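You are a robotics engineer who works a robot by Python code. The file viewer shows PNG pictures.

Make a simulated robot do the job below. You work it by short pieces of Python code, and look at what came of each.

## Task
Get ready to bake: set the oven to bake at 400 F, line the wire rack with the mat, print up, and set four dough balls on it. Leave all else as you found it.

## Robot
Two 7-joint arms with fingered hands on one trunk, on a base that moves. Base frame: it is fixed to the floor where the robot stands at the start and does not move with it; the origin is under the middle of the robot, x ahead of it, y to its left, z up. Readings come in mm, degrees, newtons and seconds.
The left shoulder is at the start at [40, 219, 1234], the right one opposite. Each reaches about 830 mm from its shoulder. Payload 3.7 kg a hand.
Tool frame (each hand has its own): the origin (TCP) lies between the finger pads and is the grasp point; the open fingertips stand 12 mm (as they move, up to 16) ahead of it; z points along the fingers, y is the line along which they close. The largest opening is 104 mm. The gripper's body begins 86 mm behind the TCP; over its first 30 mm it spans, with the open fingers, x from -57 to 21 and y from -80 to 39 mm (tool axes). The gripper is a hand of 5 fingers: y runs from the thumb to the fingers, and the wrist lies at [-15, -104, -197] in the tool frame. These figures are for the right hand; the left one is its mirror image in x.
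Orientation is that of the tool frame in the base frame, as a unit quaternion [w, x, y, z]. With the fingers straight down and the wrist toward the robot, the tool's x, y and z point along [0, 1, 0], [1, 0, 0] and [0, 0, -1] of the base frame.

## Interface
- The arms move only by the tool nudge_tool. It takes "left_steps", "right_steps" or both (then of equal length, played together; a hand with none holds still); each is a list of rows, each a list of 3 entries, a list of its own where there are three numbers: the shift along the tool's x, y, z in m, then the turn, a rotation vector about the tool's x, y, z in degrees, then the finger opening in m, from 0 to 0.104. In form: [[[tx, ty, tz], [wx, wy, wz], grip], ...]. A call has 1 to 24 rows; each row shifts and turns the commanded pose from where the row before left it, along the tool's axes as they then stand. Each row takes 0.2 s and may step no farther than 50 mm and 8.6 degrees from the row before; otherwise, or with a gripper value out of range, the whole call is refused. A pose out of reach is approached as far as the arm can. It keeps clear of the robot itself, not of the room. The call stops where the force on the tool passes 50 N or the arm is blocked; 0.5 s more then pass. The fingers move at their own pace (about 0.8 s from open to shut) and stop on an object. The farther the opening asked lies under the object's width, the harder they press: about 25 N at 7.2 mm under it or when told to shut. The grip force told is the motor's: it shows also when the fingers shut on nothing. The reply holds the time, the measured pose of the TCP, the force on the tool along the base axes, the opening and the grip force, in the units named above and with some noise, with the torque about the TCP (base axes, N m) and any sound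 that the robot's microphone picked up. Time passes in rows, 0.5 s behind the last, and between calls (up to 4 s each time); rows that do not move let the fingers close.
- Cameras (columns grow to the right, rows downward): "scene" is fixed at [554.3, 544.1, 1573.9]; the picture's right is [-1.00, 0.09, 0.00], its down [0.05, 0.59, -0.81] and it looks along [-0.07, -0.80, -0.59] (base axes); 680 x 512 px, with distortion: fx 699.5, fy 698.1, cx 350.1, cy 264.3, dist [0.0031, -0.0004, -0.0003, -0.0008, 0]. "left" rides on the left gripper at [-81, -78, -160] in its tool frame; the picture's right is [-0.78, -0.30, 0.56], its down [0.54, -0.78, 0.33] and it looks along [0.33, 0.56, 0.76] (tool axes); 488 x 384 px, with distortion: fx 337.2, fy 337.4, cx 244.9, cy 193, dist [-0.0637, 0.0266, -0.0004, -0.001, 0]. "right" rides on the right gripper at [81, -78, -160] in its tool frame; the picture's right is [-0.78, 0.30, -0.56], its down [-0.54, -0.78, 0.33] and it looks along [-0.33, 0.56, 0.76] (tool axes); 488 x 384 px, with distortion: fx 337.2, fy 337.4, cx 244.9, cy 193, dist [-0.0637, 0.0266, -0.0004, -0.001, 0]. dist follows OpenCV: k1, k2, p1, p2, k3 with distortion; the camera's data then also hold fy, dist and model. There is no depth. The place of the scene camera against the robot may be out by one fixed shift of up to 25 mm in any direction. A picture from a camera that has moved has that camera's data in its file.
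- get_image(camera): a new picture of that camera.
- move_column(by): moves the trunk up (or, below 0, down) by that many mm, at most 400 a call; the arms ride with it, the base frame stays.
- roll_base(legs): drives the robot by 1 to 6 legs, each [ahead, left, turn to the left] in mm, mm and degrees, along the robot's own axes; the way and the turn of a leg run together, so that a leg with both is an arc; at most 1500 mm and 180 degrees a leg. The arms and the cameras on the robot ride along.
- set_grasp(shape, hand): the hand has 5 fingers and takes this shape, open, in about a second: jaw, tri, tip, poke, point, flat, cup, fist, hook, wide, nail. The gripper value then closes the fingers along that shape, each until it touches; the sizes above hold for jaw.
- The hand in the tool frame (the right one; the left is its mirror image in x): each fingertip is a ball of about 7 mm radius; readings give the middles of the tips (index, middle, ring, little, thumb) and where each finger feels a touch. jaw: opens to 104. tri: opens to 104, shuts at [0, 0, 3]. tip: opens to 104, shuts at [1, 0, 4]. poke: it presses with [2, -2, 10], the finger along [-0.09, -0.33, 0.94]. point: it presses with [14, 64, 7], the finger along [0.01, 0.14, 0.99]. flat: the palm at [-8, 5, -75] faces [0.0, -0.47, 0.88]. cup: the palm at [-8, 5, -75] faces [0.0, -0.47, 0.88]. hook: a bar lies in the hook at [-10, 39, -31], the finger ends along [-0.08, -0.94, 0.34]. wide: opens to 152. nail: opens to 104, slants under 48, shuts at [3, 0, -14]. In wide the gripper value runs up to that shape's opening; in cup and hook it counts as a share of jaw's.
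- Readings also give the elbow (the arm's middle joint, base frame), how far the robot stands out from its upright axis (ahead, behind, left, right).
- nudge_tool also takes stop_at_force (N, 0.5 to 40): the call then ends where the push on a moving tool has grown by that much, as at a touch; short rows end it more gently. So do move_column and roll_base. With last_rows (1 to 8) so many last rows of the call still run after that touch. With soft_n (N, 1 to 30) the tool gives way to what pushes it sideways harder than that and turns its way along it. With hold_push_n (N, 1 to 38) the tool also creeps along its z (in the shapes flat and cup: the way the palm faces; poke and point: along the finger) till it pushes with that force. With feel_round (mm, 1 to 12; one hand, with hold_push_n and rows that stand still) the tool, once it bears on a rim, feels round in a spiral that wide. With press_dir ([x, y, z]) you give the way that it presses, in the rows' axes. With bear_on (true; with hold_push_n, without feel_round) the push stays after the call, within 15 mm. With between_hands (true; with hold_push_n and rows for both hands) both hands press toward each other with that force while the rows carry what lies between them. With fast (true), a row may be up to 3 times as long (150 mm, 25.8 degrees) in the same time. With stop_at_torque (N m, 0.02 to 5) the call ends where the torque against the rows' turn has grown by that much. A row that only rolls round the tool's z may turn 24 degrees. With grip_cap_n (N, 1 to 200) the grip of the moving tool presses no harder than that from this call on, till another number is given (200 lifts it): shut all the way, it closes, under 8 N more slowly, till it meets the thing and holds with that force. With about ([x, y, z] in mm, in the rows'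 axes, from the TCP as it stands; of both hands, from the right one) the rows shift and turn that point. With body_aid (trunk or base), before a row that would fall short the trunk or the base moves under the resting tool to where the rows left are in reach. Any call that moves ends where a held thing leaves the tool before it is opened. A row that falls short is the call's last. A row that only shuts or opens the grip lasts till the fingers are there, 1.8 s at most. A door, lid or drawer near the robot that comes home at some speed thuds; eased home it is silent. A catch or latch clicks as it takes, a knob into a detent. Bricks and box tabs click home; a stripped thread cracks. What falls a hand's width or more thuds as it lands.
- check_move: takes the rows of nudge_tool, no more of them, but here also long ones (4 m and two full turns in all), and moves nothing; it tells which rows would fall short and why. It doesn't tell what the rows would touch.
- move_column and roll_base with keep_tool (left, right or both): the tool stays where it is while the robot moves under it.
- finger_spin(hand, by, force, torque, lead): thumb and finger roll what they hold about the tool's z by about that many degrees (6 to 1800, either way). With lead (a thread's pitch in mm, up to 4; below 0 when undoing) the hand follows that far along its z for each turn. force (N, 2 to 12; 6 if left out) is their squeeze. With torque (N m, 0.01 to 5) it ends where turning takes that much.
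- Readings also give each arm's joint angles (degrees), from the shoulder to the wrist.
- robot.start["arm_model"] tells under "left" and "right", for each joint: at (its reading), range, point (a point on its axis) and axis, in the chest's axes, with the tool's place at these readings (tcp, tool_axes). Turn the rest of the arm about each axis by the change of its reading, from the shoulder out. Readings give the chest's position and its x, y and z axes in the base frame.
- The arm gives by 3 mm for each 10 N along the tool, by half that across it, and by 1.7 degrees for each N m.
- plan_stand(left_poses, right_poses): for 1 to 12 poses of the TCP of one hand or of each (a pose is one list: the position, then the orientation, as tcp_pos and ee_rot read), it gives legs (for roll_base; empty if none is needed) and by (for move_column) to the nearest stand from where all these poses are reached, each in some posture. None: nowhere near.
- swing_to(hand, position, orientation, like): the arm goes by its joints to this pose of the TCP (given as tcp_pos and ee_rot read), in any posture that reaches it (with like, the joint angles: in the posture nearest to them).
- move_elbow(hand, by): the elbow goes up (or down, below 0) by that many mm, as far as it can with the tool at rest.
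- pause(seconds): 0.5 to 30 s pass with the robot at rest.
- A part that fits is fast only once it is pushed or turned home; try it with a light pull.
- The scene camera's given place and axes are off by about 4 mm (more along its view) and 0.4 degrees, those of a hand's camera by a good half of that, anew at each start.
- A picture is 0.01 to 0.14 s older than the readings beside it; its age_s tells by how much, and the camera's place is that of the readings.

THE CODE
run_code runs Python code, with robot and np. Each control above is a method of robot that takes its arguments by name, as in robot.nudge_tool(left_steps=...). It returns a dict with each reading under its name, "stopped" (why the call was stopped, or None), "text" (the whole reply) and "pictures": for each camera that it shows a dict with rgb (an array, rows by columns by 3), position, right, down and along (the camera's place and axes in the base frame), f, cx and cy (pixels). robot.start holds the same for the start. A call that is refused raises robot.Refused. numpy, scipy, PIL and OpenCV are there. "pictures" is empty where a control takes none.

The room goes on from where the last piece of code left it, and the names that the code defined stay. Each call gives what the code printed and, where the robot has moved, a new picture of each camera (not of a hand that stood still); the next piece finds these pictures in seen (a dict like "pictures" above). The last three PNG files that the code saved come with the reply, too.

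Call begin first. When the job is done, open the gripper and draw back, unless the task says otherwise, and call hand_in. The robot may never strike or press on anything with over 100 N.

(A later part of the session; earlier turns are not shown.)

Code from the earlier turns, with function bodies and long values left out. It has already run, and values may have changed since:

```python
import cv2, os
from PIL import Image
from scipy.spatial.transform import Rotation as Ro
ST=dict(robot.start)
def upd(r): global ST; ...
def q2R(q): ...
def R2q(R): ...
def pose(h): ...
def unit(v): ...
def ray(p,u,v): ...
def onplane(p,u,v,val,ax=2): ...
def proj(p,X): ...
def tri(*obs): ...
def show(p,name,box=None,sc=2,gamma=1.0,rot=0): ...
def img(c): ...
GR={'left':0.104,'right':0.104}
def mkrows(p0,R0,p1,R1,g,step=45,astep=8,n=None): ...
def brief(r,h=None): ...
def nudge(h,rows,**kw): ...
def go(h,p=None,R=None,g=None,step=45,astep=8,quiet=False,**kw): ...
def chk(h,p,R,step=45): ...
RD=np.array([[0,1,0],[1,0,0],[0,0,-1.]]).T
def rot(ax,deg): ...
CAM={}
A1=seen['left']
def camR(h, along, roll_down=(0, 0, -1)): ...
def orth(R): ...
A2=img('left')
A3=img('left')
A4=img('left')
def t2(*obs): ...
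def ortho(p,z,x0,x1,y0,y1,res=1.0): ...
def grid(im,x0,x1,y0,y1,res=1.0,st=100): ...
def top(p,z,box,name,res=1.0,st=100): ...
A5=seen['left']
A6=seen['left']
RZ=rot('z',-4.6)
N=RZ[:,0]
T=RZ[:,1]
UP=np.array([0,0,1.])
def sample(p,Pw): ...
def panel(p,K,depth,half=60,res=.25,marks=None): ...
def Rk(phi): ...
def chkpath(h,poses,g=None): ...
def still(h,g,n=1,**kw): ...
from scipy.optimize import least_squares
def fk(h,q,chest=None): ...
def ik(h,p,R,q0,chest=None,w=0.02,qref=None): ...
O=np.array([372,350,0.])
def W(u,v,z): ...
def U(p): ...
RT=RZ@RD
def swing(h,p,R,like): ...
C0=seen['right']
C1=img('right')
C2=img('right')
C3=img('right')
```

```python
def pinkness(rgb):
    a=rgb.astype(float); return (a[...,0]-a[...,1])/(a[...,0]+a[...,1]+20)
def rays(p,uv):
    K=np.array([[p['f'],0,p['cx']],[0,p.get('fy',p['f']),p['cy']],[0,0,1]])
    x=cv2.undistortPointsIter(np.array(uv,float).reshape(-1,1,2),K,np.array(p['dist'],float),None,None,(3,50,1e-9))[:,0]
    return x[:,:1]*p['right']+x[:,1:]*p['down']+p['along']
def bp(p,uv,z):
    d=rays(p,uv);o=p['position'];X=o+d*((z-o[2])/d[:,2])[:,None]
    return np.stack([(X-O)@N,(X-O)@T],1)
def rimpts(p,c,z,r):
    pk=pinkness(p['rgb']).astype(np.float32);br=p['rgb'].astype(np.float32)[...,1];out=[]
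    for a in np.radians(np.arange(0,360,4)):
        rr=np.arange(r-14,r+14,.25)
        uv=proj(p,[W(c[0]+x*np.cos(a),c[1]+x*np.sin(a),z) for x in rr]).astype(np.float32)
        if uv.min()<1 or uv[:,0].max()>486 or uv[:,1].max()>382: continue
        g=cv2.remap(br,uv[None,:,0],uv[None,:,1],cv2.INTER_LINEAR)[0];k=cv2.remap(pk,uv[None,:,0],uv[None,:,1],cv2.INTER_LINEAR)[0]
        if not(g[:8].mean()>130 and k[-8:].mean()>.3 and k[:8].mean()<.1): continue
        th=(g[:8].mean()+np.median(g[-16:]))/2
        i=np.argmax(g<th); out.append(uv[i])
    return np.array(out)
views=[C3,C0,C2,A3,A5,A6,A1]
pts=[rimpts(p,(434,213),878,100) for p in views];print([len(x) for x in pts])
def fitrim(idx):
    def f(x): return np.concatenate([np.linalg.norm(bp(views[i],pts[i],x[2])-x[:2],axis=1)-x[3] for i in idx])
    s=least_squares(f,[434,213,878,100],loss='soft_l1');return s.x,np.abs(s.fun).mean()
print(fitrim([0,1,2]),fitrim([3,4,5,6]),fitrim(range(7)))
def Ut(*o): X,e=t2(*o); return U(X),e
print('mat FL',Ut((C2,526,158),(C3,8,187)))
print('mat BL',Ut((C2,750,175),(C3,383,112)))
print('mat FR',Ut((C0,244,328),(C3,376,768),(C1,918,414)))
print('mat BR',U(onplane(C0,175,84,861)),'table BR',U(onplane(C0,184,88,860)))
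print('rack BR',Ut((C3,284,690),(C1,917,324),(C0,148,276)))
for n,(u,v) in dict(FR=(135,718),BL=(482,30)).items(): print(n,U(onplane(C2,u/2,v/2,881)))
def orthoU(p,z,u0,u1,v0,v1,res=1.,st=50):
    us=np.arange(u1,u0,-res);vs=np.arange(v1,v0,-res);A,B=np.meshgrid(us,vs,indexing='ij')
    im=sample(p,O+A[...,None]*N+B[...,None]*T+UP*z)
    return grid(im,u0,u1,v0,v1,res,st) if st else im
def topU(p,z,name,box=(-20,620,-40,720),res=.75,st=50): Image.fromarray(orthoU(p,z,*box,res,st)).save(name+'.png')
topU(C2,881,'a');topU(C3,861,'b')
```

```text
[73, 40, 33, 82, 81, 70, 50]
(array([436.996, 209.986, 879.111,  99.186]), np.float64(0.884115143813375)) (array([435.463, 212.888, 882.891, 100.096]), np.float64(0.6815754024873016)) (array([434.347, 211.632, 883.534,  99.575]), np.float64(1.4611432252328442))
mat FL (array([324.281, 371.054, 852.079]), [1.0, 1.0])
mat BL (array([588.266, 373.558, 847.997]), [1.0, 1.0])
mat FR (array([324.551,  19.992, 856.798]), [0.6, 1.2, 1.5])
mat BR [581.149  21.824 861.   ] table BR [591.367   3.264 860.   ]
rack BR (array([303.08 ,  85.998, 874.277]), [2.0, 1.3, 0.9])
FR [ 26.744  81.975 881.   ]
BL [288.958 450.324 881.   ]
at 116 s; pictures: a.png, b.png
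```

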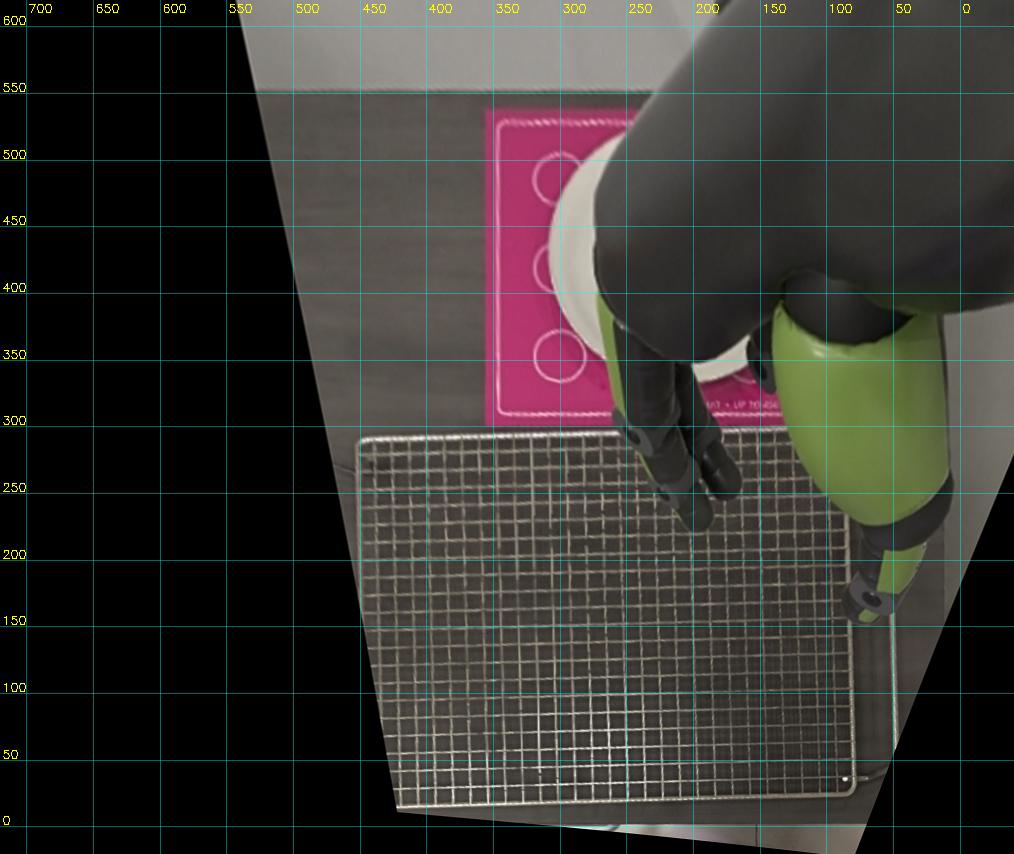

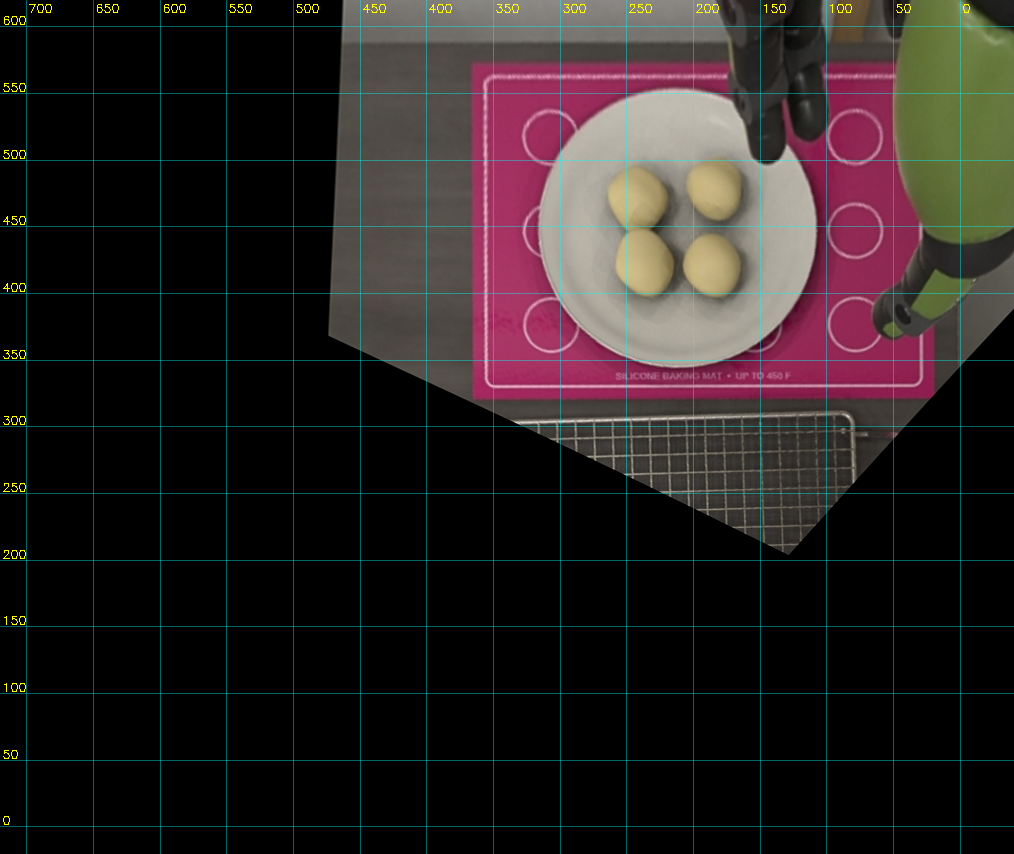

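```python
r=go('right',W(230,80,1050),RT,quiet=True)
r=upd(robot.roll_base(legs=[[110,0,0]])); brief(r); print(U([*ST['robot x, y, heading'][:2],0]),ST['robot x, y, heading'])
r=go('left',W(200,540,1150),RT)
r=upd(robot.move_column(by=-90)); brief(r)
print(chk('left',W(420,480,880),RT).split('\n')[0]); print(chk('right',W(420,60,880),RT).split('\n')[0])
```

```text
left pos [580.3, 847.8, 1225.3] q [-0.002, 0.673, 0.74, -0.002] F [0.1, 0.6, 0.1] gap 103.8 gf 0.1 J [135.4, 65.4, -105.4, 114.5, 86.5, -86.3, 57.0]
right pos [718.8, 404.4, 1049.0] q [0.001, 0.735, 0.678, -0.001] F [-0.1, 0.5, 0.1] gap 59.9 gf 0.1 J [70.5, 25.8, -56.0, 84.2, 41.2, -85.9, 44.4]
[-280.656  211.373    0.   ] [109.2, 583.2, -4.5]
left pos [615.0, 872.5, 1151.8] q [0.0, 0.735, 0.678, -0.001] F [-0.3, 0.5, 0.2] gap 103.8 gf 0.0 J [124.4, 71.1, -107.9, 112.2, 81.2, -71.4, 42.5]
  > left joints allow a turn about the tool's z of: [150.0, -150.0]
   err [0.337 0.279 1.8  ] 0.1
left pos [614.2, 871.2, 1061.5] q [0.001, 0.735, 0.678, -0.001] F [-0.2, 0.4, 0.3] gap 103.8 gf 0.0 J [126.4, 70.6, -110.2, 111.9, 81.8, -70.7, 42.6]
right pos [719.0, 404.7, 960.0] q [0.002, 0.735, 0.678, -0.001] F [-0.7, 0.5, -0.5] gap 59.9 gf 0.0 J [70.8, 25.6, -56.2, 83.7, 41.4, -85.8, 44.3]
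every row is in reach
every row is in reach
at 122 s; pictures: scene, right, left
```

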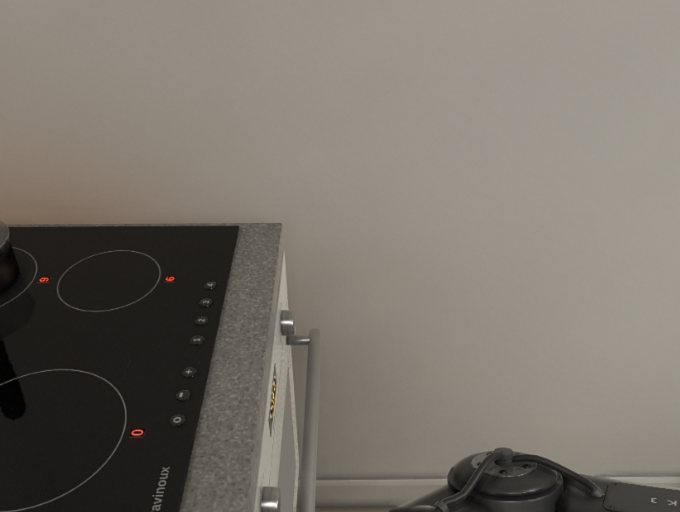

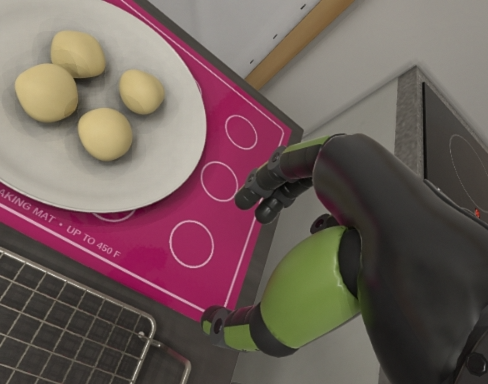

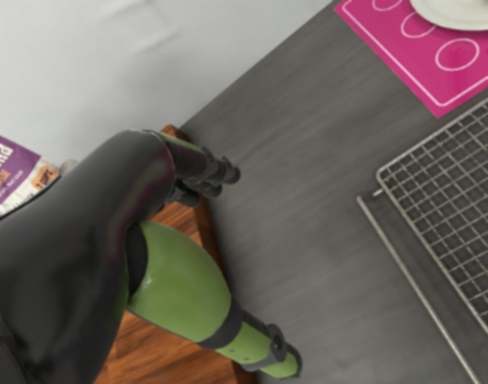

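```python
D0=seen['right']
def tips(h):
    p,R=pose(h); return np.array([U(p+R@np.array(t)) for t in ST[h+'_fingertips']])
def rep(h):
    p,R=pose(h);print(h,'U',U(p),'F',ST[h+'_force'],'M',ST[h+'_moment'],'gap',ST[h+'_finger_gap'],'gf',ST[h+'_grasp_force'],'elbow',U(ST[h+'_elbow']),'J',ST[h+'_joint angles'])
def sounds(r):
    if r.get('stopped'): print('STOPPED',r['stopped'])
    for l in r['text'].split('\n'):
        if l.strip() and not l.startswith(('time','left_','right_','trunk','robot x','stands','chest','left joints','right joints')): print('  >',l)
        if '_touch' in l: print('  ',l)
def mv(h,u=None,R=None,g=None,**kw):
    r=go(h,None if u is None else W(*u),R,g,quiet=True,**kw); rep(h); sounds(r); return r
r=upd(robot.set_grasp(shape='tri',hand='left'))
r=mv('left',(420,480,950),RT,g=0.08)
r=mv('left',(420,480,885),RT)
r=mv('left',(420,480,858),RT,step=2,stop_at_force=2.5); print(tips('left'))
r=mv('left',(420,480,900),RT)
r=mv('right',(420,55,950),RT,g=0.08)
r=mv('right',(420,55,885),RT)
r=mv('right',(420,55,858),RT,step=2,stop_at_force=2.5); print(tips('right'))
```

```text
left U [419.138 478.957 950.8  ] F [0.0, 0.2, 0.7] M [-0.01, 0.01, 0.03] gap 79.1 gf 0.0 elbow [  33.809  584.795 1181.5  ] J [99.1, 32.0, -108.6, 56.1, 87.0, -49.3, 29.1]
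left U [421.825 480.478 886.3  ] F [0.2, 0.0, -0.4] M [0.0, -0.01, -0.01] gap 79.0 gf 0.0 elbow [  38.134  578.421 1148.9  ] J [92.6, 30.8, -110.3, 53.9, 84.7, -42.3, 30.9]
left U [422.671 479.944 872.   ] F [1.0, 0.0, 1.2] M [0.02, -0.08, 0.0] gap 79.1 gf 0.0 elbow [  42.373  576.856 1142.5  ] J [91.0, 30.4, -110.4, 53.4, 82.8, -40.7, 32.1]
STOPPED stopped in row 10 (left hand): the force on the tool changed by as much as was asked; the commanded pose now lies on the row's line, as far along as the tool got
   left_touch: [-, [12.0, 48.0, 12.5], -, -, -]
  > stopped in row 10 (left hand): the force on the tool changed by as much as was asked; the commanded pose now lies on the row's line, as far along as the tool got
[[470.198 471.749 868.443]
 [468.603 487.349 868.623]
 [415.03  504.22  926.485]
 [413.868 515.972 934.546]
 [374.803 479.684 867.803]]
left U [419.979 479.727 899.9  ] F [-1.0, -0.2, 0.8] M [-0.02, 0.04, -0.02] gap 79.7 gf 0.0 elbow [  37.566  582.991 1156.6  ] J [93.6, 31.7, -108.9, 55.2, 83.9, -44.1, 31.1]
right U [419.037  53.78  949.5  ] F [-0.1, 0.6, -0.5] M [0.0, 0.03, 0.01] gap 80.1 gf 0.1 elbow [  58.741  -89.176 1078.   ] J [75.1, 18.4, -55.4, 57.5, 42.4, -73.7, 30.5]
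right U [420.515  56.607 886.6  ] F [0.2, 0.1, 0.1] M [0.03, 0.01, 0.01] gap 80.2 gf 0.1 elbow [  48.077  -83.814 1048.5  ] J [69.3, 17.6, -56.2, 55.3, 39.3, -67.0, 31.3]
right U [420.81   55.427 871.8  ] F [0.4, 0.1, 0.6] M [-0.06, -0.05, 0.01] gap 79.8 gf 0.1 elbow [  46.527  -85.745 1040.1  ] J [68.2, 17.4, -56.0, 54.3, 39.0, -65.2, 31.0]
STOPPED stopped in row 9 (right hand): the force on the tool changed by as much as was asked; the commanded pose now lies on the row's line, as far along as the tool got
  > stopped in row 9 (right hand): the force on the tool changed by as much as was asked; the commanded pose now lies on the row's line, as far along as the tool got
[[467.587  64.665 867.941]
 [468.334  45.37  867.332]
 [414.285  30.395 927.661]
 [413.714  18.959 933.597]
 [373.31   55.126 868.809]]
at 134 s; pictures: scene, right, left
```

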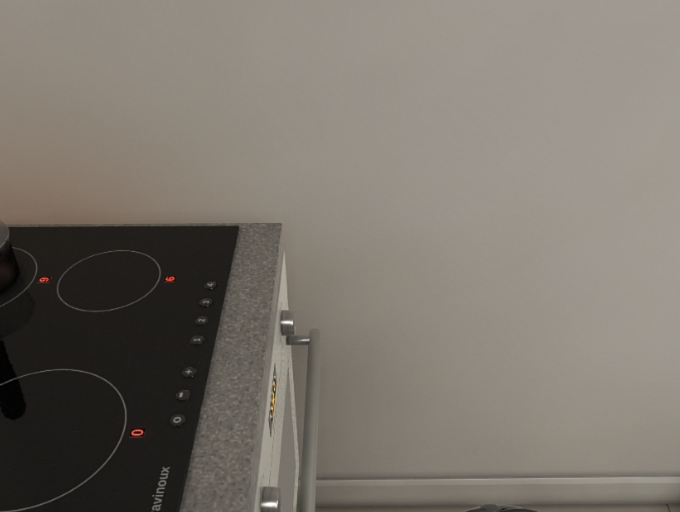

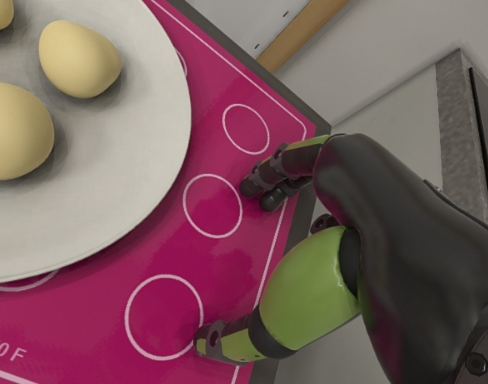

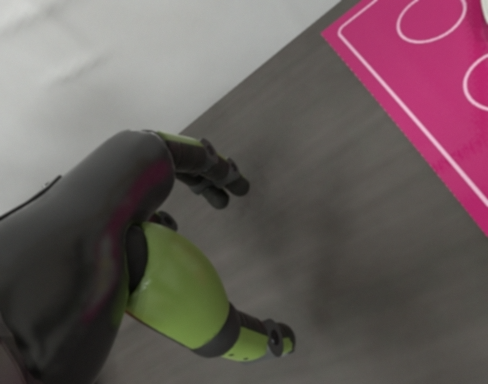

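```python
ZT=860.5
r=mv('right',(400,50,930),RT)
for h in('left','right'):
    r=upd(robot.set_grasp(shape='tip',hand=h)); GR[h]=0.104; print(ST[h+'_fingertips'])
print('bag',Ut((A3,115,38),(A4,160,62)),'can',Ut((A3,88,115),(A4,127,152)),'shaker',Ut((A3,207,122),(A4,268,160)))
print('board FR',U(onplane(A2,199,47,898)),U(onplane(A2,205,55,860)),'BR',U([992,991,897]))
def Rlean(h,th): return RZ@rot('x',th if h=='right' else -th)@RD
def chestat(u,v,z): return (W(u,v,z),RZ)
for cu,cv,cz in[(-275,211,1143),(-265,360,1100),(-265,360,1060)]:
    for pv in(212,510):
        out=[]
        for h,s in(('right',-1),('left',1)):
            q,e=ik(h,W(435,pv+s*85,875),Rlean(h,22),ST[h+'_joint angles'],chestat(cu,cv,cz))
            out.append((round(e,1),q.round(0),U(fk(h,q,chestat(cu,cv,cz))[2][3]).round(0)))
        print(cu,cv,cz,pv,out)
print(U(ST['chest position']))
```

```text
right U [401.694  49.876 930.3  ] F [-0.1, 0.2, -0.6] M [0.01, -0.01, 0.01] gap 80.3 gf 0.1 elbow [  46.957 -103.568 1057.   ] J [70.8, 21.3, -54.0, 64.5, 40.4, -75.0, 33.0]
[[0.3, 58.1, 3.0], [8.7, -3.6, -44.9], [24.6, -7.2, -54.4], [36.4, -8.3, -62.4], [-0.4, -59.8, 1.0]]
[[-0.1, 56.2, 2.5], [-8.8, -2.9, -44.9], [-24.7, -6.6, -56.0], [-36.1, -7.2, -62.0], [-0.7, -59.5, 2.2]]
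bag (array([ 566.959,  902.541, 1097.084]), [1.7, 1.7]) can (array([ 491.68 ,  974.106, 1068.279]), [0.8, 0.8]) shaker (array([504.094, 811.464, 996.098]), [0.9, 0.9])
board FR [145.085 680.505 898.   ] [142.625 702.63  860.   ] BR [566.595 688.659 897.   ]
-275 211 1143 212 [(0.0, array([ 66.,  12., -46.,  46.,  50., -55.,  28.]), array([  54.,  -56., 1028.])), (0.0, array([  85.,   17., -101.,   46.,   92.,  -36.,   38.]), array([  70.,  506., 1112.]))]
-275 211 1143 510 [(48.0, array([ 78., -21., -90.,  19.,  62., -32.,  61.]), array([  45.,  127., 1084.])), (10.3, array([ 80.,  27., -76.,   8., 115., -53., -26.]), array([  50.,  558., 1095.]))]
-265 360 1100 212 [(0.0, array([ 66.,  27., -38.,  50.,  61., -63.,  14.]), array([ 43.,  12., 998.])), (0.0, array([  89.,   -3., -102.,   35.,   88.,  -41.,   51.]), array([  88.,  546., 1090.]))]
-265 360 1100 510 [(0.0, array([ 73.,  -6., -51.,  36.,  42., -56.,  41.]), array([  77.,  192., 1024.])), (0.0, array([ 87.,  34., -94.,  50., 102., -42.,  18.]), array([  45.,  744., 1084.]))]
-265 360 1060 212 [(0.0, array([ 70.,  27., -38.,  51.,  60., -67.,  16.]), array([ 49.,  11., 976.])), (0.0, array([  93.,   -2., -101.,   37.,   90.,  -44.,   51.]), array([  89.,  550., 1072.]))]
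-265 360 1060 510 [(0.0, array([ 77.,  -6., -50.,  37.,  43., -60.,  42.]), array([  82.,  190., 1003.])), (0.0, array([ 91.,  35., -94.,  51., 102., -46.,  20.]), array([  44.,  746., 1064.]))]
[-277.691  214.42  1144.1  ]
at 137 s; pictures: scene, right, left
```

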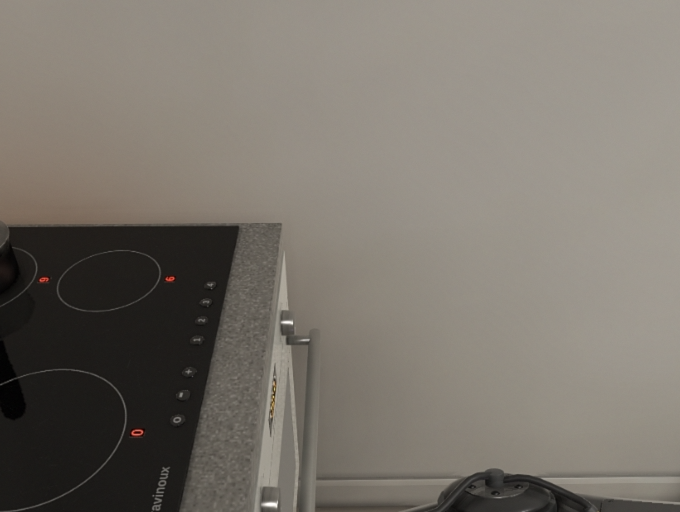

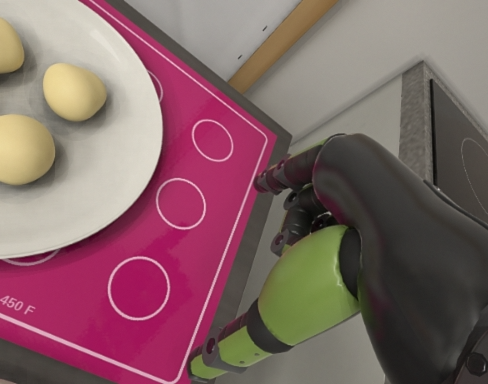

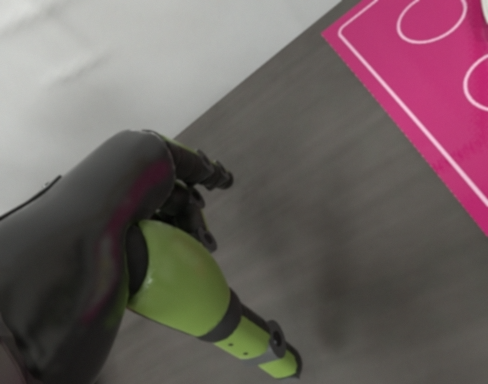

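```python
def baseU(): return U([*ST['robot x, y, heading'][:2],0])
def drive(u,v):
    x,y,hd=ST['robot x, y, heading'];d=rot('z',-hd)@(W(u,v,0)-np.array([x,y,0]))
    r=upd(robot.roll_base(legs=[[float(d[0]),float(d[1]),0]]));sounds(r);print('base',baseU(),ST['robot x, y, heading']);return r
r=mv('right',(370,-20,1020),Rlean('right',22))
r=mv('left',(370,400,1020),Rlean('left',22))
r=drive(-267,360)
r=upd(robot.move_column(by=-45))
r=mv('right',(435,85,940),Rlean('right',22))
r=mv('left',(435,339,940),Rlean('left',22))
print(tips('left'),tips('right'))
```

```text
right U [ 368.106  -21.447 1018.6  ] F [-0.4, 0.2, -0.2] M [0.02, -0.02, 0.04] gap 96.1 gf 0.2 elbow [   9.796 -181.599 1065.5  ] J [69.5, 36.5, -38.8, 72.6, 63.3, -77.0, 28.0]
left U [ 369.303  397.598 1020.6  ] F [-0.3, 0.8, 0.6] M [0.02, 0.0, -0.02] gap 100.0 gf 0.0 elbow [   2.216  624.59  1192.5  ] J [102.4, 41.1, -100.1, 74.4, 93.9, -48.9, 42.2]
base [-269.182  364.285    0.   ] [132.9, 734.7, -4.4]
right U [435.317  87.093 938.   ] F [0.3, -0.5, 0.8] M [-0.01, -0.04, 0.0] gap 96.1 gf 0.1 elbow [  46.139   -6.119 1033.3  ] J [73.4, 30.0, -38.1, 48.0, 64.3, -70.1, 11.3]
left U [436.276 338.278 943.4  ] F [0.1, -0.6, 1.2] M [-0.05, 0.01, -0.01] gap 100.0 gf 0.1 elbow [  89.072  594.96  1131.6  ] J [95.7, 6.0, -99.5, 45.6, 89.1, -46.5, 51.1]
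[[493.765 337.826 940.956]
 [433.652 365.06  983.894]
 [429.253 381.609 984.504]
 [428.164 395.557 987.457]
 [376.473 337.522 942.892]] [[491.038  87.374 935.849]
 [431.077  60.56  978.497]
 [428.214  42.824 981.014]
 [427.567  30.007 982.286]
 [375.043  87.352 937.999]]
at 148 s; pictures: scene, right, left
```

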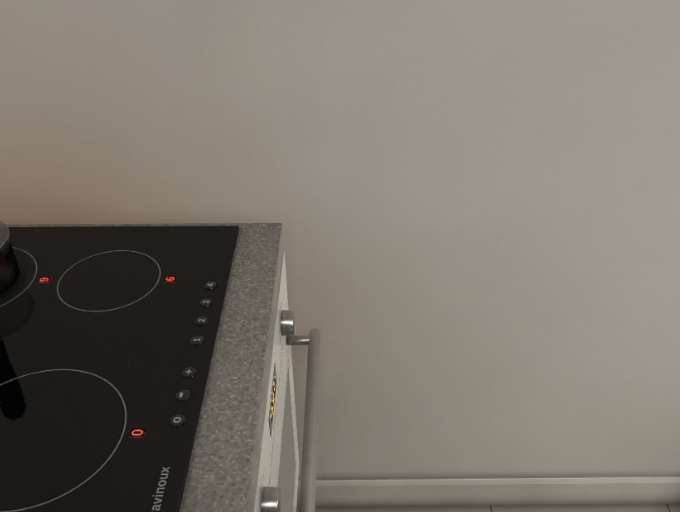

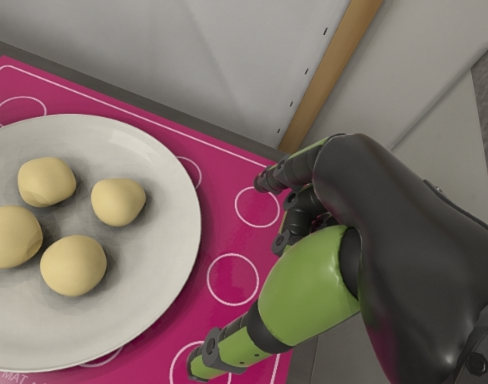

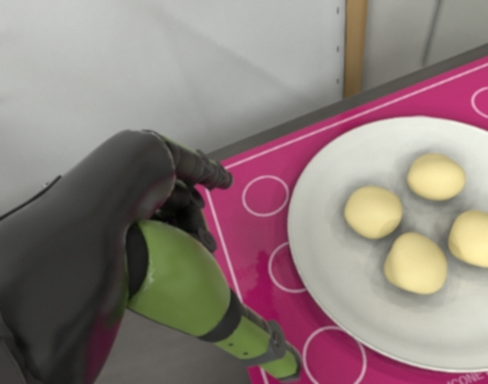

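```python
E1=seen['right'];E2=seen['left']
def fitc(p,c,z=883,r=100,ptsf=rimpts):
    uv=ptsf(p,c,z,r);q=bp(p,uv,z)
    s=least_squares(lambda x:np.linalg.norm(q-x[:2],axis=1)-x[2],[c[0],c[1],r],loss='soft_l1')
    s2=least_squares(lambda x:np.linalg.norm(q-x[:2],axis=1)-r,[c[0],c[1]],loss='soft_l1')
    return s.x,s2.x,len(uv)
for p in(E1,E2,D0,C3,A3,A5,A6): print(fitc(p,(434,212)))
def mv2(uR,RR,uL,RL,gR=None,gL=None,step=45,astep=8,n=None,**kw):
    a=[]
    for h,u,R,g in(('right',uR,RR,gR),('left',uL,RL,gL)):
        p0,R0=pose(h);a.append((p0,R0,p0 if u is None else W(*u),R0 if R is None else R,GR[h] if g is None else g))
    n=n or max(len(mkrows(*x,step,astep)) for x in a)
    rr,rl=[mkrows(*x,n=n) for x in a]
    for i in range(0,n,24):
        r=upd(robot.nudge_tool(right_steps=rr[i:i+24],left_steps=rl[i:i+24],**kw))
        if r['stopped']:break
    GR['right']=a[0][4];GR['left']=a[1][4]
    rep('right');rep('left');sounds(r);return r
r=mv2((435,100,885),Rlean('right',22),(435,324,885),Rlean('left',22),step=20)
print(tips('left')[[0,4]],tips('right')[[0,4]])
```

```text
(array([433.647, 208.402,  98.123]), array([431.983, 210.022]), 44)
(array([437.626, 213.774,  99.085]), array([436.763, 213.   ]), 46)
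(array([431.954, 208.146,  97.416]), array([431.93 , 211.297]), 39)
(array([434.856, 208.761,  98.029]), array([435.944, 207.569]), 76)
(array([434.709, 214.042,  99.89 ]), array([434.711, 214.046]), 83)
(array([436.536, 212.132, 100.057]), array([436.531, 212.134]), 89)
(array([435.331, 212.808, 100.158]), array([435.266, 212.782]), 79)
right U [437.652  99.219 885.6  ] F [0.4, 1.0, 0.1] M [0.0, -0.03, 0.01] gap 96.1 gf 0.0 elbow [  44.366    0.961 1007.2  ] J [67.4, 28.8, -37.8, 48.7, 63.3, -64.2, 10.4]
left U [433.579 324.418 882.9  ] F [-0.3, 0.2, -0.1] M [0.02, -0.01, -0.01] gap 100.0 gf 0.1 elbow [  88.282  586.068 1101.7  ] J [90.2, 4.1, -101.2, 44.9, 83.7, -41.7, 54.7]
[[491.084 323.984 880.842]
 [373.781 323.672 881.977]] [[493.86  100.311 883.544]
 [377.856  99.322 884.675]]
at 152 s; pictures: scene, right, left
```

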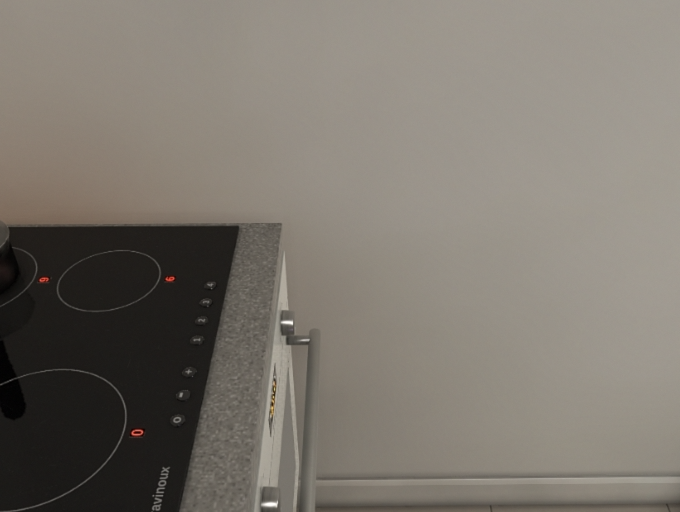

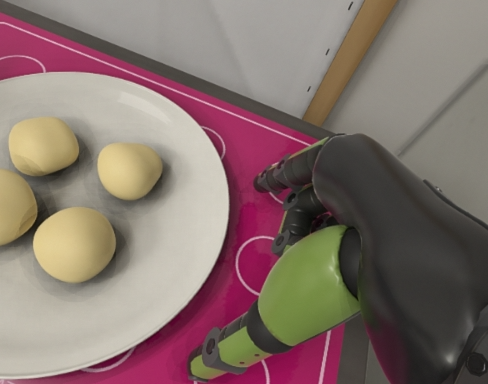

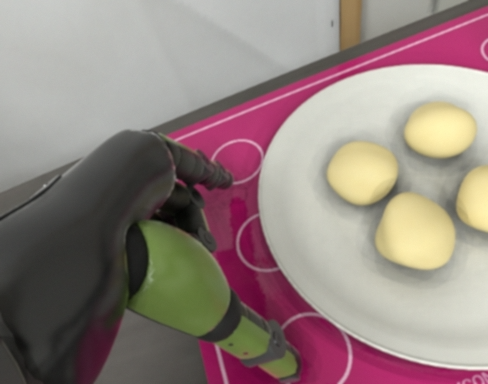

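```python
PL0=np.array([435,212.])
def settle(n=4):
    acc={h:[] for h in('left','right')};F={h:[] for h in acc};Q={h:[] for h in acc}
    for i in range(n):
        r=upd(robot.pause(seconds=.5))
        for h in acc: acc[h].append(r[h+'_tcp_pos']);F[h].append(r[h+'_force']);Q[h].append(q2R(r[h+'_ee_rot']))
    for h in acc:
        ST[h+'_tcp_pos']=list(np.mean(acc[h],0));ST[h+'_force']=np.mean(F[h],0).round(2).tolist();ST[h+'_ee_rot']=R2q(Ro.from_matrix(np.array(Q[h])).mean().as_matrix())
settle()
r=mv2((435.5,110,873),Rlean('right',22),(435.5,314,873),Rlean('left',22),step=3,stop_at_force=3)
settle();rep('left');rep('right')
print(tips('left')[[0,4]],tips('right')[[0,4]])
```

```text
right U [432.504 110.843 872.3  ] F [-0.8, 0.7, -0.1] M [0.0, 0.0, -0.03] gap 96.1 gf 0.0 elbow [  39.608    3.989 1000.   ] J [65.7, 28.4, -38.5, 50.7, 61.7, -63.6, 13.2]
left U [434.464 314.657 871.3  ] F [-0.2, 0.1, -0.1] M [0.02, -0.03, 0.0] gap 100.0 gf 0.1 elbow [  88.695  573.46  1088.2  ] J [88.6, 1.8, -100.5, 41.4, 84.0, -40.9, 53.4]
left U [434.569 314.916 871.3  ] F [0.15, -0.18, 0.15] M [0.0, -0.01, -0.03] gap 100.0 gf 0.0 elbow [  88.695  573.46  1088.2  ] J [88.6, 1.8, -100.5, 41.4, 84.0, -40.9, 53.4]
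right U [432.998 110.933 872.625] F [-0.35, -0.32, -0.05] M [0.0, -0.02, 0.02] gap 96.1 gf 0.0 elbow [  37.733    4.842 1001.   ] J [65.8, 28.4, -38.5, 50.5, 61.7, -63.6, 13.0]
[[492.071 314.372 869.198]
 [374.769 314.264 870.432]] [[489.185 111.567 869.926]
 [373.197 111.5   872.374]]
at 161 s; pictures: scene, right, left
```

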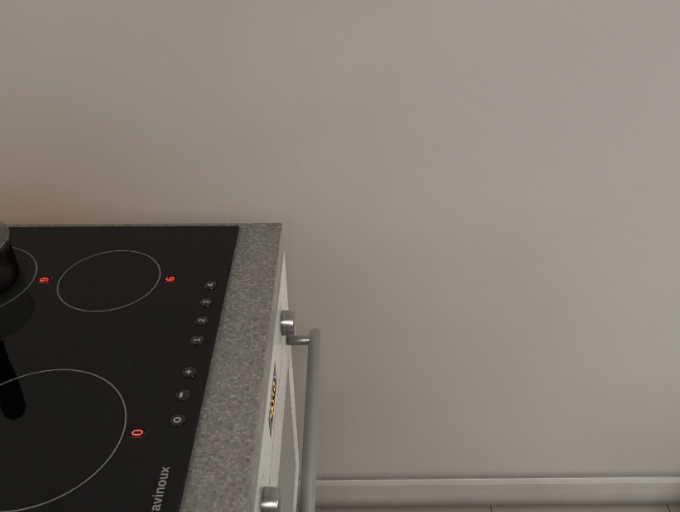

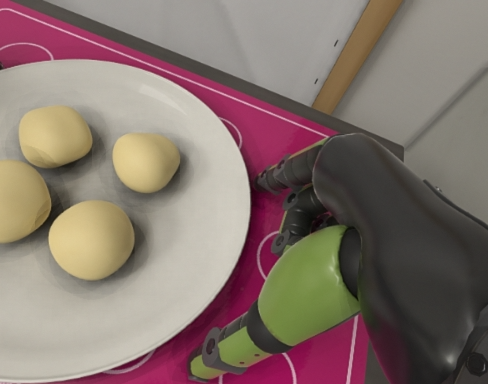

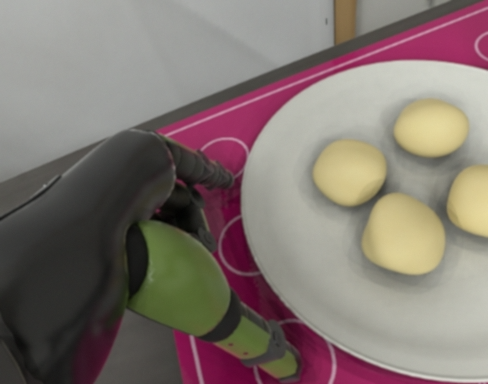

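```python
r=mv('right',(436.3,116,872.3),Rlean('right',22),step=3);settle(2)
r=mv('right',(436.3,134,872.3),Rlean('right',22),step=1,stop_at_force=1.5);print(tips('right')[[0,4]])
r=mv('left',(436,308,872),Rlean('left',22),step=3);settle(2)
r=mv('left',(436,290,872),Rlean('left',22),step=1,stop_at_force=1.5);print(tips('left')[[0,4]])
settle();rep('left');rep('right')
```

```text
right U [437.808 115.985 873.8  ] F [0.6, 0.8, 0.5] M [-0.03, -0.01, 0.01] gap 96.1 gf 0.1 elbow [  35.704    3.876 1001.   ] J [66.2, 27.6, -38.6, 49.8, 61.4, -62.9, 12.9]
right U [438.849 134.228 872.3  ] F [0.4, -1.5, -0.5] M [0.02, -0.01, -0.04] gap 86.0 gf 0.2 elbow [ 43.646  13.644 997.8  ] J [65.7, 26.4, -39.2, 51.6, 59.6, -62.9, 16.0]
   right_touch: [[6.8, 50.6, -7.7], -, -, -, [8.3, -52.1, -5.7]]
[[492.558 135.61  870.035]
 [383.956 136.032 871.209]]
left U [438.171 309.739 873.9  ] F [-0.7, 2.8, -0.8] M [0.01, -0.05, 0.07] gap 102.3 gf 0.1 elbow [  88.747  562.83  1092.6  ] J [88.4, 0.3, -100.0, 39.2, 84.3, -41.3, 52.4]
   left_touch: [[-5.1, 50.1, -5.2], -, -, -, [-5.3, -54.0, -5.6]]
   right_touch: [[6.9, 47.1, -7.8], -, -, -, -]
left U [437.098 309.351 872.5  ] F [-0.8, 3.2, -0.6] M [-0.06, -0.04, -0.08] gap 91.3 gf 0.1 elbow [  90.127  563.142 1091.   ] J [88.2, 0.3, -99.8, 39.1, 84.3, -41.2, 52.0]
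STOPPED stopped in row 3 (left hand): the force on the tool changed by as much as was asked; the commanded pose now lies on the row's line, as far along as the tool got
   left_touch: [[-7.2, 52.6, -6.3], -, -, -, [-6.1, -53.8, -7.7]]
   right_touch: [[6.9, 45.4, -6.7], -, -, -, -]
  > stopped in row 3 (left hand): the force on the tool changed by as much as was asked; the commanded pose now lies on the row's line, as far along as the tool got
[[496.396 307.957 871.189]
 [377.697 308.842 870.157]]
left U [438.077 308.101 872.675] F [-0.35, 3.0, -0.88] M [-0.04, -0.08, 0.06] gap 84.8 gf 0.1 elbow [  88.467  566.319 1089.2  ] J [88.2, 0.3, -99.9, 39.0, 84.2, -41.3, 52.2]
right U [437.478 132.562 872.775] F [0.45, -2.55, -0.08] M [0.01, 0.0, -0.1] gap 90.2 gf 0.0 elbow [ 42.574  13.257 999.7  ] J [65.8, 26.5, -39.1, 51.3, 59.9, -63.0, 15.7]
at 176 s; pictures: scene, right, left
```

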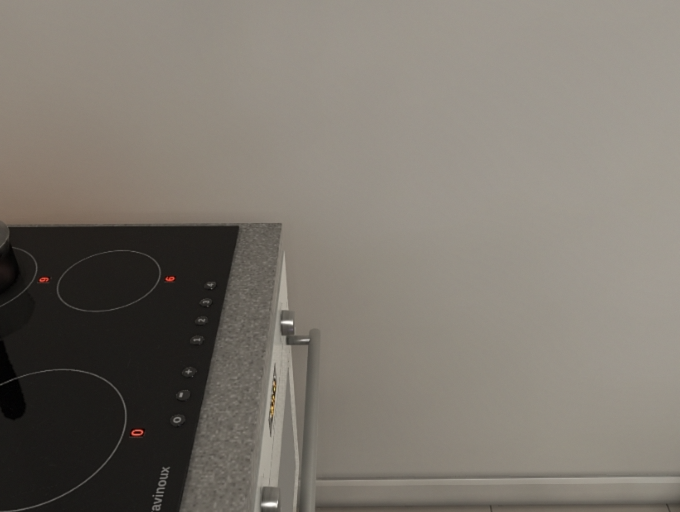

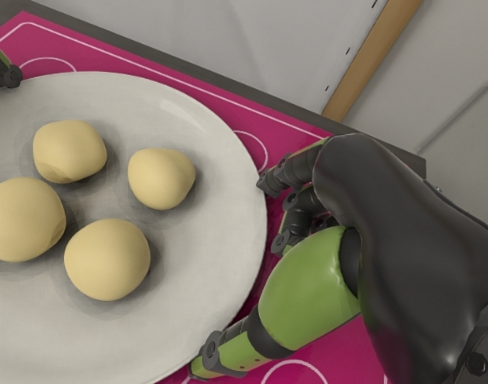

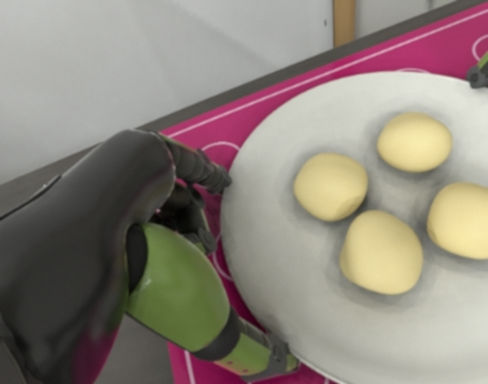

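```python
def carry(d,n,force=6,**kw):
    d=N*d[0]+T*d[1]+UP*d[2]
    (pr,Rr),(pl,Rl)=pose('right'),pose('left')
    ab=[float(a) for a in Rr.T@((pl-pr)/2)]
    rr=[[[float(a) for a in Rr.T@d/n/1000],[0,0,0],GR['right']]]*n
    rl=[[[float(a) for a in Rl.T@d/n/1000],[0,0,0],GR['left']]]*n
    r=upd(robot.nudge_tool(right_steps=rr,left_steps=rl,between_hands=True,hold_push_n=force,about=ab,**kw))
    rep('right');rep('left');sounds(r);return r
r=carry((0,0,0),6); print(tips('left')[[0,4]],tips('right')[[0,4]])
r=carry((0,0,8),6); print(tips('left')[[0,4]],tips('right')[[0,4]])
settle();rep('left');rep('right')
```

```text
right U [438.482 133.797 871.8  ] F [-0.3, -5.7, -1.9] M [0.01, -0.03, 0.02] gap 83.9 gf 0.0 elbow [  44.726   16.44  1000.3  ] J [65.8, 26.3, -39.1, 51.2, 59.7, -62.8, 15.7]
left U [438.479 307.155 872.6  ] F [-0.1, 6.1, -1.9] M [-0.08, 0.0, 0.03] gap 84.8 gf 0.0 elbow [  90.617  563.282 1091.7  ] J [88.2, 0.1, -99.8, 38.9, 84.2, -41.4, 52.3]
   left_touch: [[-6.6, 46.8, -5.8], -, -, -, [-6.4, -53.5, -6.6]]
   right_touch: [[6.3, 46.3, -7.0], -, -, -, [5.6, -54.6, -8.0]]
[[488.673 305.836 868.634]
 [382.379 306.001 872.074]] [[488.58  135.623 867.336]
 [381.982 134.167 871.114]]
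right U [438.538 133.099 877.5  ] F [0.1, -7.0, -1.6] M [0.04, -0.08, -0.06] gap 86.6 gf 0.2 elbow [ 46.302  13.055 998.8  ] J [66.2, 26.6, -39.0, 51.9, 59.5, -63.7, 16.4]
left U [438.765 308.582 880.3  ] F [0.5, 6.8, -2.2] M [-0.05, 0.02, 0.03] gap 84.8 gf 0.0 elbow [  90.701  563.489 1088.6  ] J [88.9, 0.3, -99.4, 39.2, 84.2, -42.2, 52.3]
   left_touch: [[-6.4, 45.3, -6.9], -, -, -, [-6.2, -53.8, -7.4]]
   right_touch: [[6.0, 44.9, -6.7], -, -, -, [6.8, -54.0, -8.8]]
[[487.666 306.83  875.626]
 [381.363 308.981 878.726]] [[488.533 136.061 872.524]
 [382.148 134.883 877.501]]
left U [438.85  308.464 880.375] F [0.78, 5.82, -2.05] M [-0.03, -0.02, 0.0] gap 84.4 gf 0.0 elbow [  90.701  563.489 1088.6  ] J [88.9, 0.3, -99.4, 39.2, 84.2, -42.2, 52.3]
right U [438.408 133.164 877.25 ] F [-0.35, -5.82, -2.12] M [0.01, -0.03, -0.02] gap 84.0 gf 0.1 elbow [ 46.302  13.055 998.8  ] J [66.2, 26.6, -39.0, 51.9, 59.6, -63.8, 16.3]
at 184 s; pictures: scene, right, left
```

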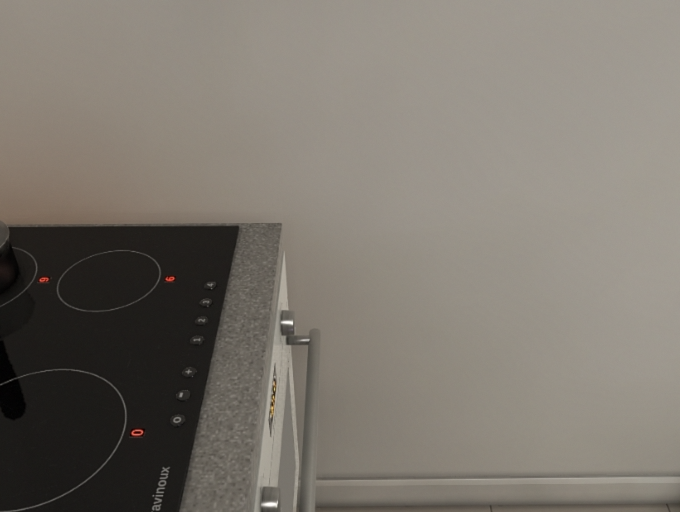

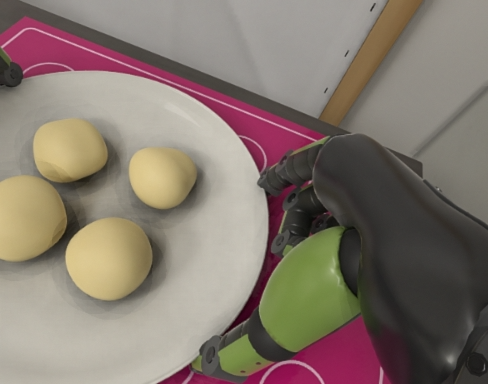

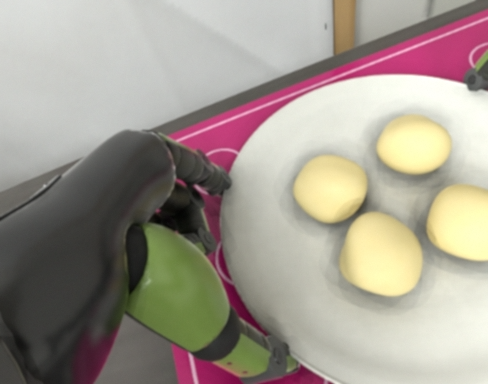

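```python
def chk2(d,n):
    d=N*d[0]+T*d[1]+UP*d[2]
    (pr,Rr),(pl,Rl)=pose('right'),pose('left')
    rr=[[[float(a) for a in Rr.T@d/n/1000],[0,0,0],GR['right']]]*n
    rl=[[[float(a) for a in Rl.T@d/n/1000],[0,0,0],GR['left']]]*n
    return robot.check_move(right_steps=rr,left_steps=rl)['text']
t=chk2((-5,290,5),10);print(t)
if 'short' not in t:
    r=carry((0,0,5),3)
    r=carry((-3,145,0),20)
```

```text
every row is in reach
left fingertips at the last pose, as now bent (base frame): [[900.0, 903.0, 881.0], [850.0, 935.0, 925.0], [848.0, 953.0, 927.0], [848.0, 967.0, 929.0], [794.0, 913.0, 884.0]]
right fingertips at the last pose, as now bent (base frame): [[886.0, 738.0, 881.0], [831.0, 714.0, 926.0], [826.0, 696.0, 928.0], [824.0, 684.0, 929.0], [780.0, 746.0, 885.0]]
right U [438.104 132.261 883.6  ] F [-1.5, -6.6, -3.0] M [0.02, -0.03, -0.05] gap 85.6 gf 0.0 elbow [  46.133    8.929 1000.1  ] J [66.7, 26.6, -39.0, 51.9, 59.6, -64.3, 16.4]
left U [439.235 310.225 885.3  ] F [1.2, 6.3, -1.7] M [-0.06, -0.02, 0.07] gap 85.5 gf 0.1 elbow [  92.607  562.238 1097.3  ] J [89.3, 0.5, -99.2, 39.5, 84.2, -42.7, 52.5]
   left_touch: [[-5.6, 45.6, -6.5], -, -, -, [-6.6, -54.9, -7.2]]
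   right_touch: [[6.8, 45.6, -7.2], -, -, -, [6.1, -53.8, -8.0]]
right U [433.747 278.684 883.7  ] F [-0.6, -5.5, -3.1] M [0.02, -0.03, -0.03] gap 85.2 gf 0.0 elbow [ 65.593  82.526 993.9  ] J [67.0, 14.2, -44.0, 56.3, 47.4, -64.4, 34.0]
left U [435.585 454.096 884.2  ] F [0.2, 5.0, -2.3] M [-0.02, -0.02, 0.01] gap 85.1 gf 0.0 elbow [  71.983  688.892 1092.   ] J [88.1, 22.7, -94.5, 56.2, 84.4, -42.8, 44.3]
   left_touch: [[-6.3, 46.2, -4.6], -, -, -, [-5.5, -53.7, -7.2]]
   right_touch: [[5.9, 46.5, -7.3], -, -, -, [6.7, -53.8, -8.2]]
at 192 s; pictures: scene, right, left
```

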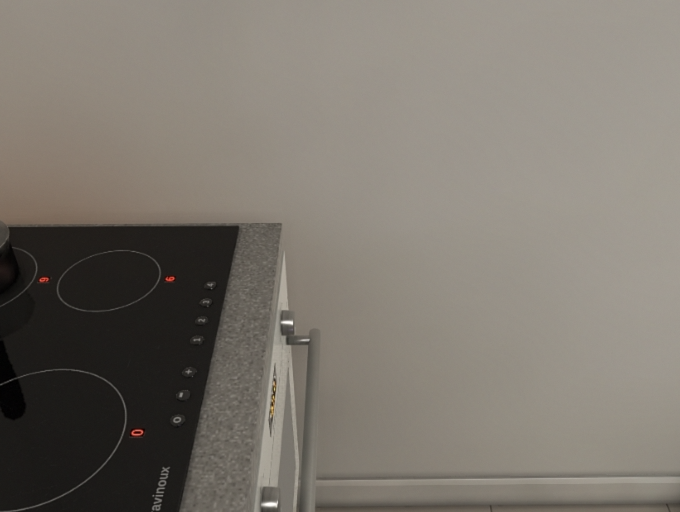

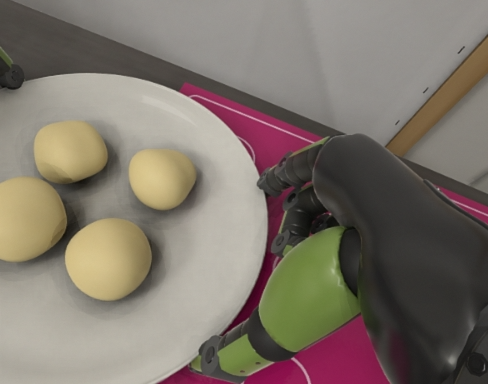

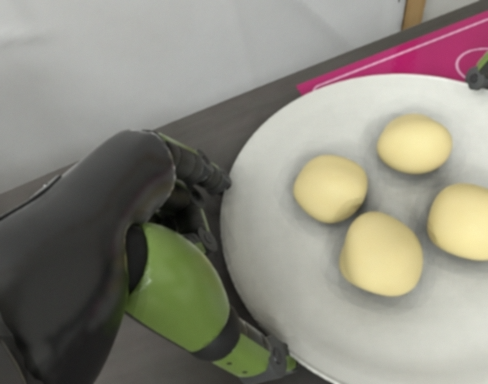

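```python
r=carry((-2,146,0),20)
r=carry((0,0,-8),6)
r=carry((0,0,-3),4); settle(3);rep('left');rep('right');print(tips('left')[[0,4]],tips('right')[[0,4]])
```

```text
right U [433.441 424.629 883.9  ] F [-1.1, -5.0, -1.9] M [0.01, -0.04, 0.06] gap 85.2 gf 0.0 elbow [  76.135  188.413 1019.4  ] J [72.5, -5.4, -47.5, 39.9, 38.4, -59.7, 42.3]
left U [433.5   602.206 882.4  ] F [1.7, 5.2, -2.6] M [-0.02, 0.0, 0.05] gap 85.3 gf 0.0 elbow [  38.374  752.501 1076.   ] J [83.6, 36.2, -84.8, 53.2, 93.8, -46.4, 20.8]
   left_touch: [[-6.0, 46.4, -4.7], -, -, -, [-6.4, -54.3, -8.0]]
   right_touch: [[6.4, 46.9, -5.3], -, -, -, [5.8, -53.1, -8.0]]
right U [433.672 426.755 876.3  ] F [-0.8, -6.2, -1.7] M [0.01, -0.04, 0.04] gap 85.7 gf 0.1 elbow [  73.204  188.679 1017.   ] J [72.0, -5.7, -47.6, 39.3, 38.1, -58.7, 42.1]
left U [432.683 601.137 874.8  ] F [0.7, 7.2, -2.4] M [-0.03, 0.0, 0.0] gap 85.3 gf 0.0 elbow [  36.81   754.482 1070.9  ] J [82.8, 36.2, -84.7, 53.3, 93.5, -45.7, 20.7]
   left_touch: [[-5.5, 48.1, -4.8], -, -, -, [-5.8, -54.7, -7.2]]
   right_touch: [[6.5, 46.8, -6.1], -, -, -, [4.8, -54.9, -8.1]]
right U [433.006 426.3   872.9  ] F [-0.7, -5.9, -2.1] M [0.05, -0.06, 0.05] gap 86.6 gf 0.1 elbow [  74.187  192.67  1016.4  ] J [71.6, -5.6, -47.7, 39.5, 37.8, -58.5, 42.4]
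left U [432.915 600.754 872.9  ] F [1.1, 5.4, -1.6] M [-0.06, -0.03, 0.03] gap 83.3 gf 0.1 elbow [  39.406  753.387 1070.1  ] J [82.5, 36.1, -84.6, 52.9, 93.5, -45.5, 20.5]
   left_touch: [[-5.9, 46.7, -4.8], -, -, -, [-6.6, -54.1, -6.9]]
   right_touch: [[5.6, 47.6, -5.5], -, -, -, [5.4, -54.1, -8.1]]
left U [432.881 600.752 872.967] F [0.93, 6.37, -1.07] M [-0.04, -0.03, 0.02] gap 85.7 gf 0.1 elbow [  39.406  753.387 1070.1  ] J [82.5, 36.1, -84.5, 53.0, 93.5, -45.5, 20.5]
right U [432.829 426.419 872.933] F [-0.53, -6.27, -1.9] M [0.08, -0.06, -0.01] gap 86.4 gf 0.1 elbow [  74.187  192.67  1016.4  ] J [71.6, -5.7, -47.6, 39.4, 37.8, -58.4, 42.3]
[[483.695 599.064 869.284]
 [376.286 599.976 871.695]] [[483.92  427.891 868.467]
 [375.628 426.952 872.182]]
at 203 s; pictures: scene, right, left
```

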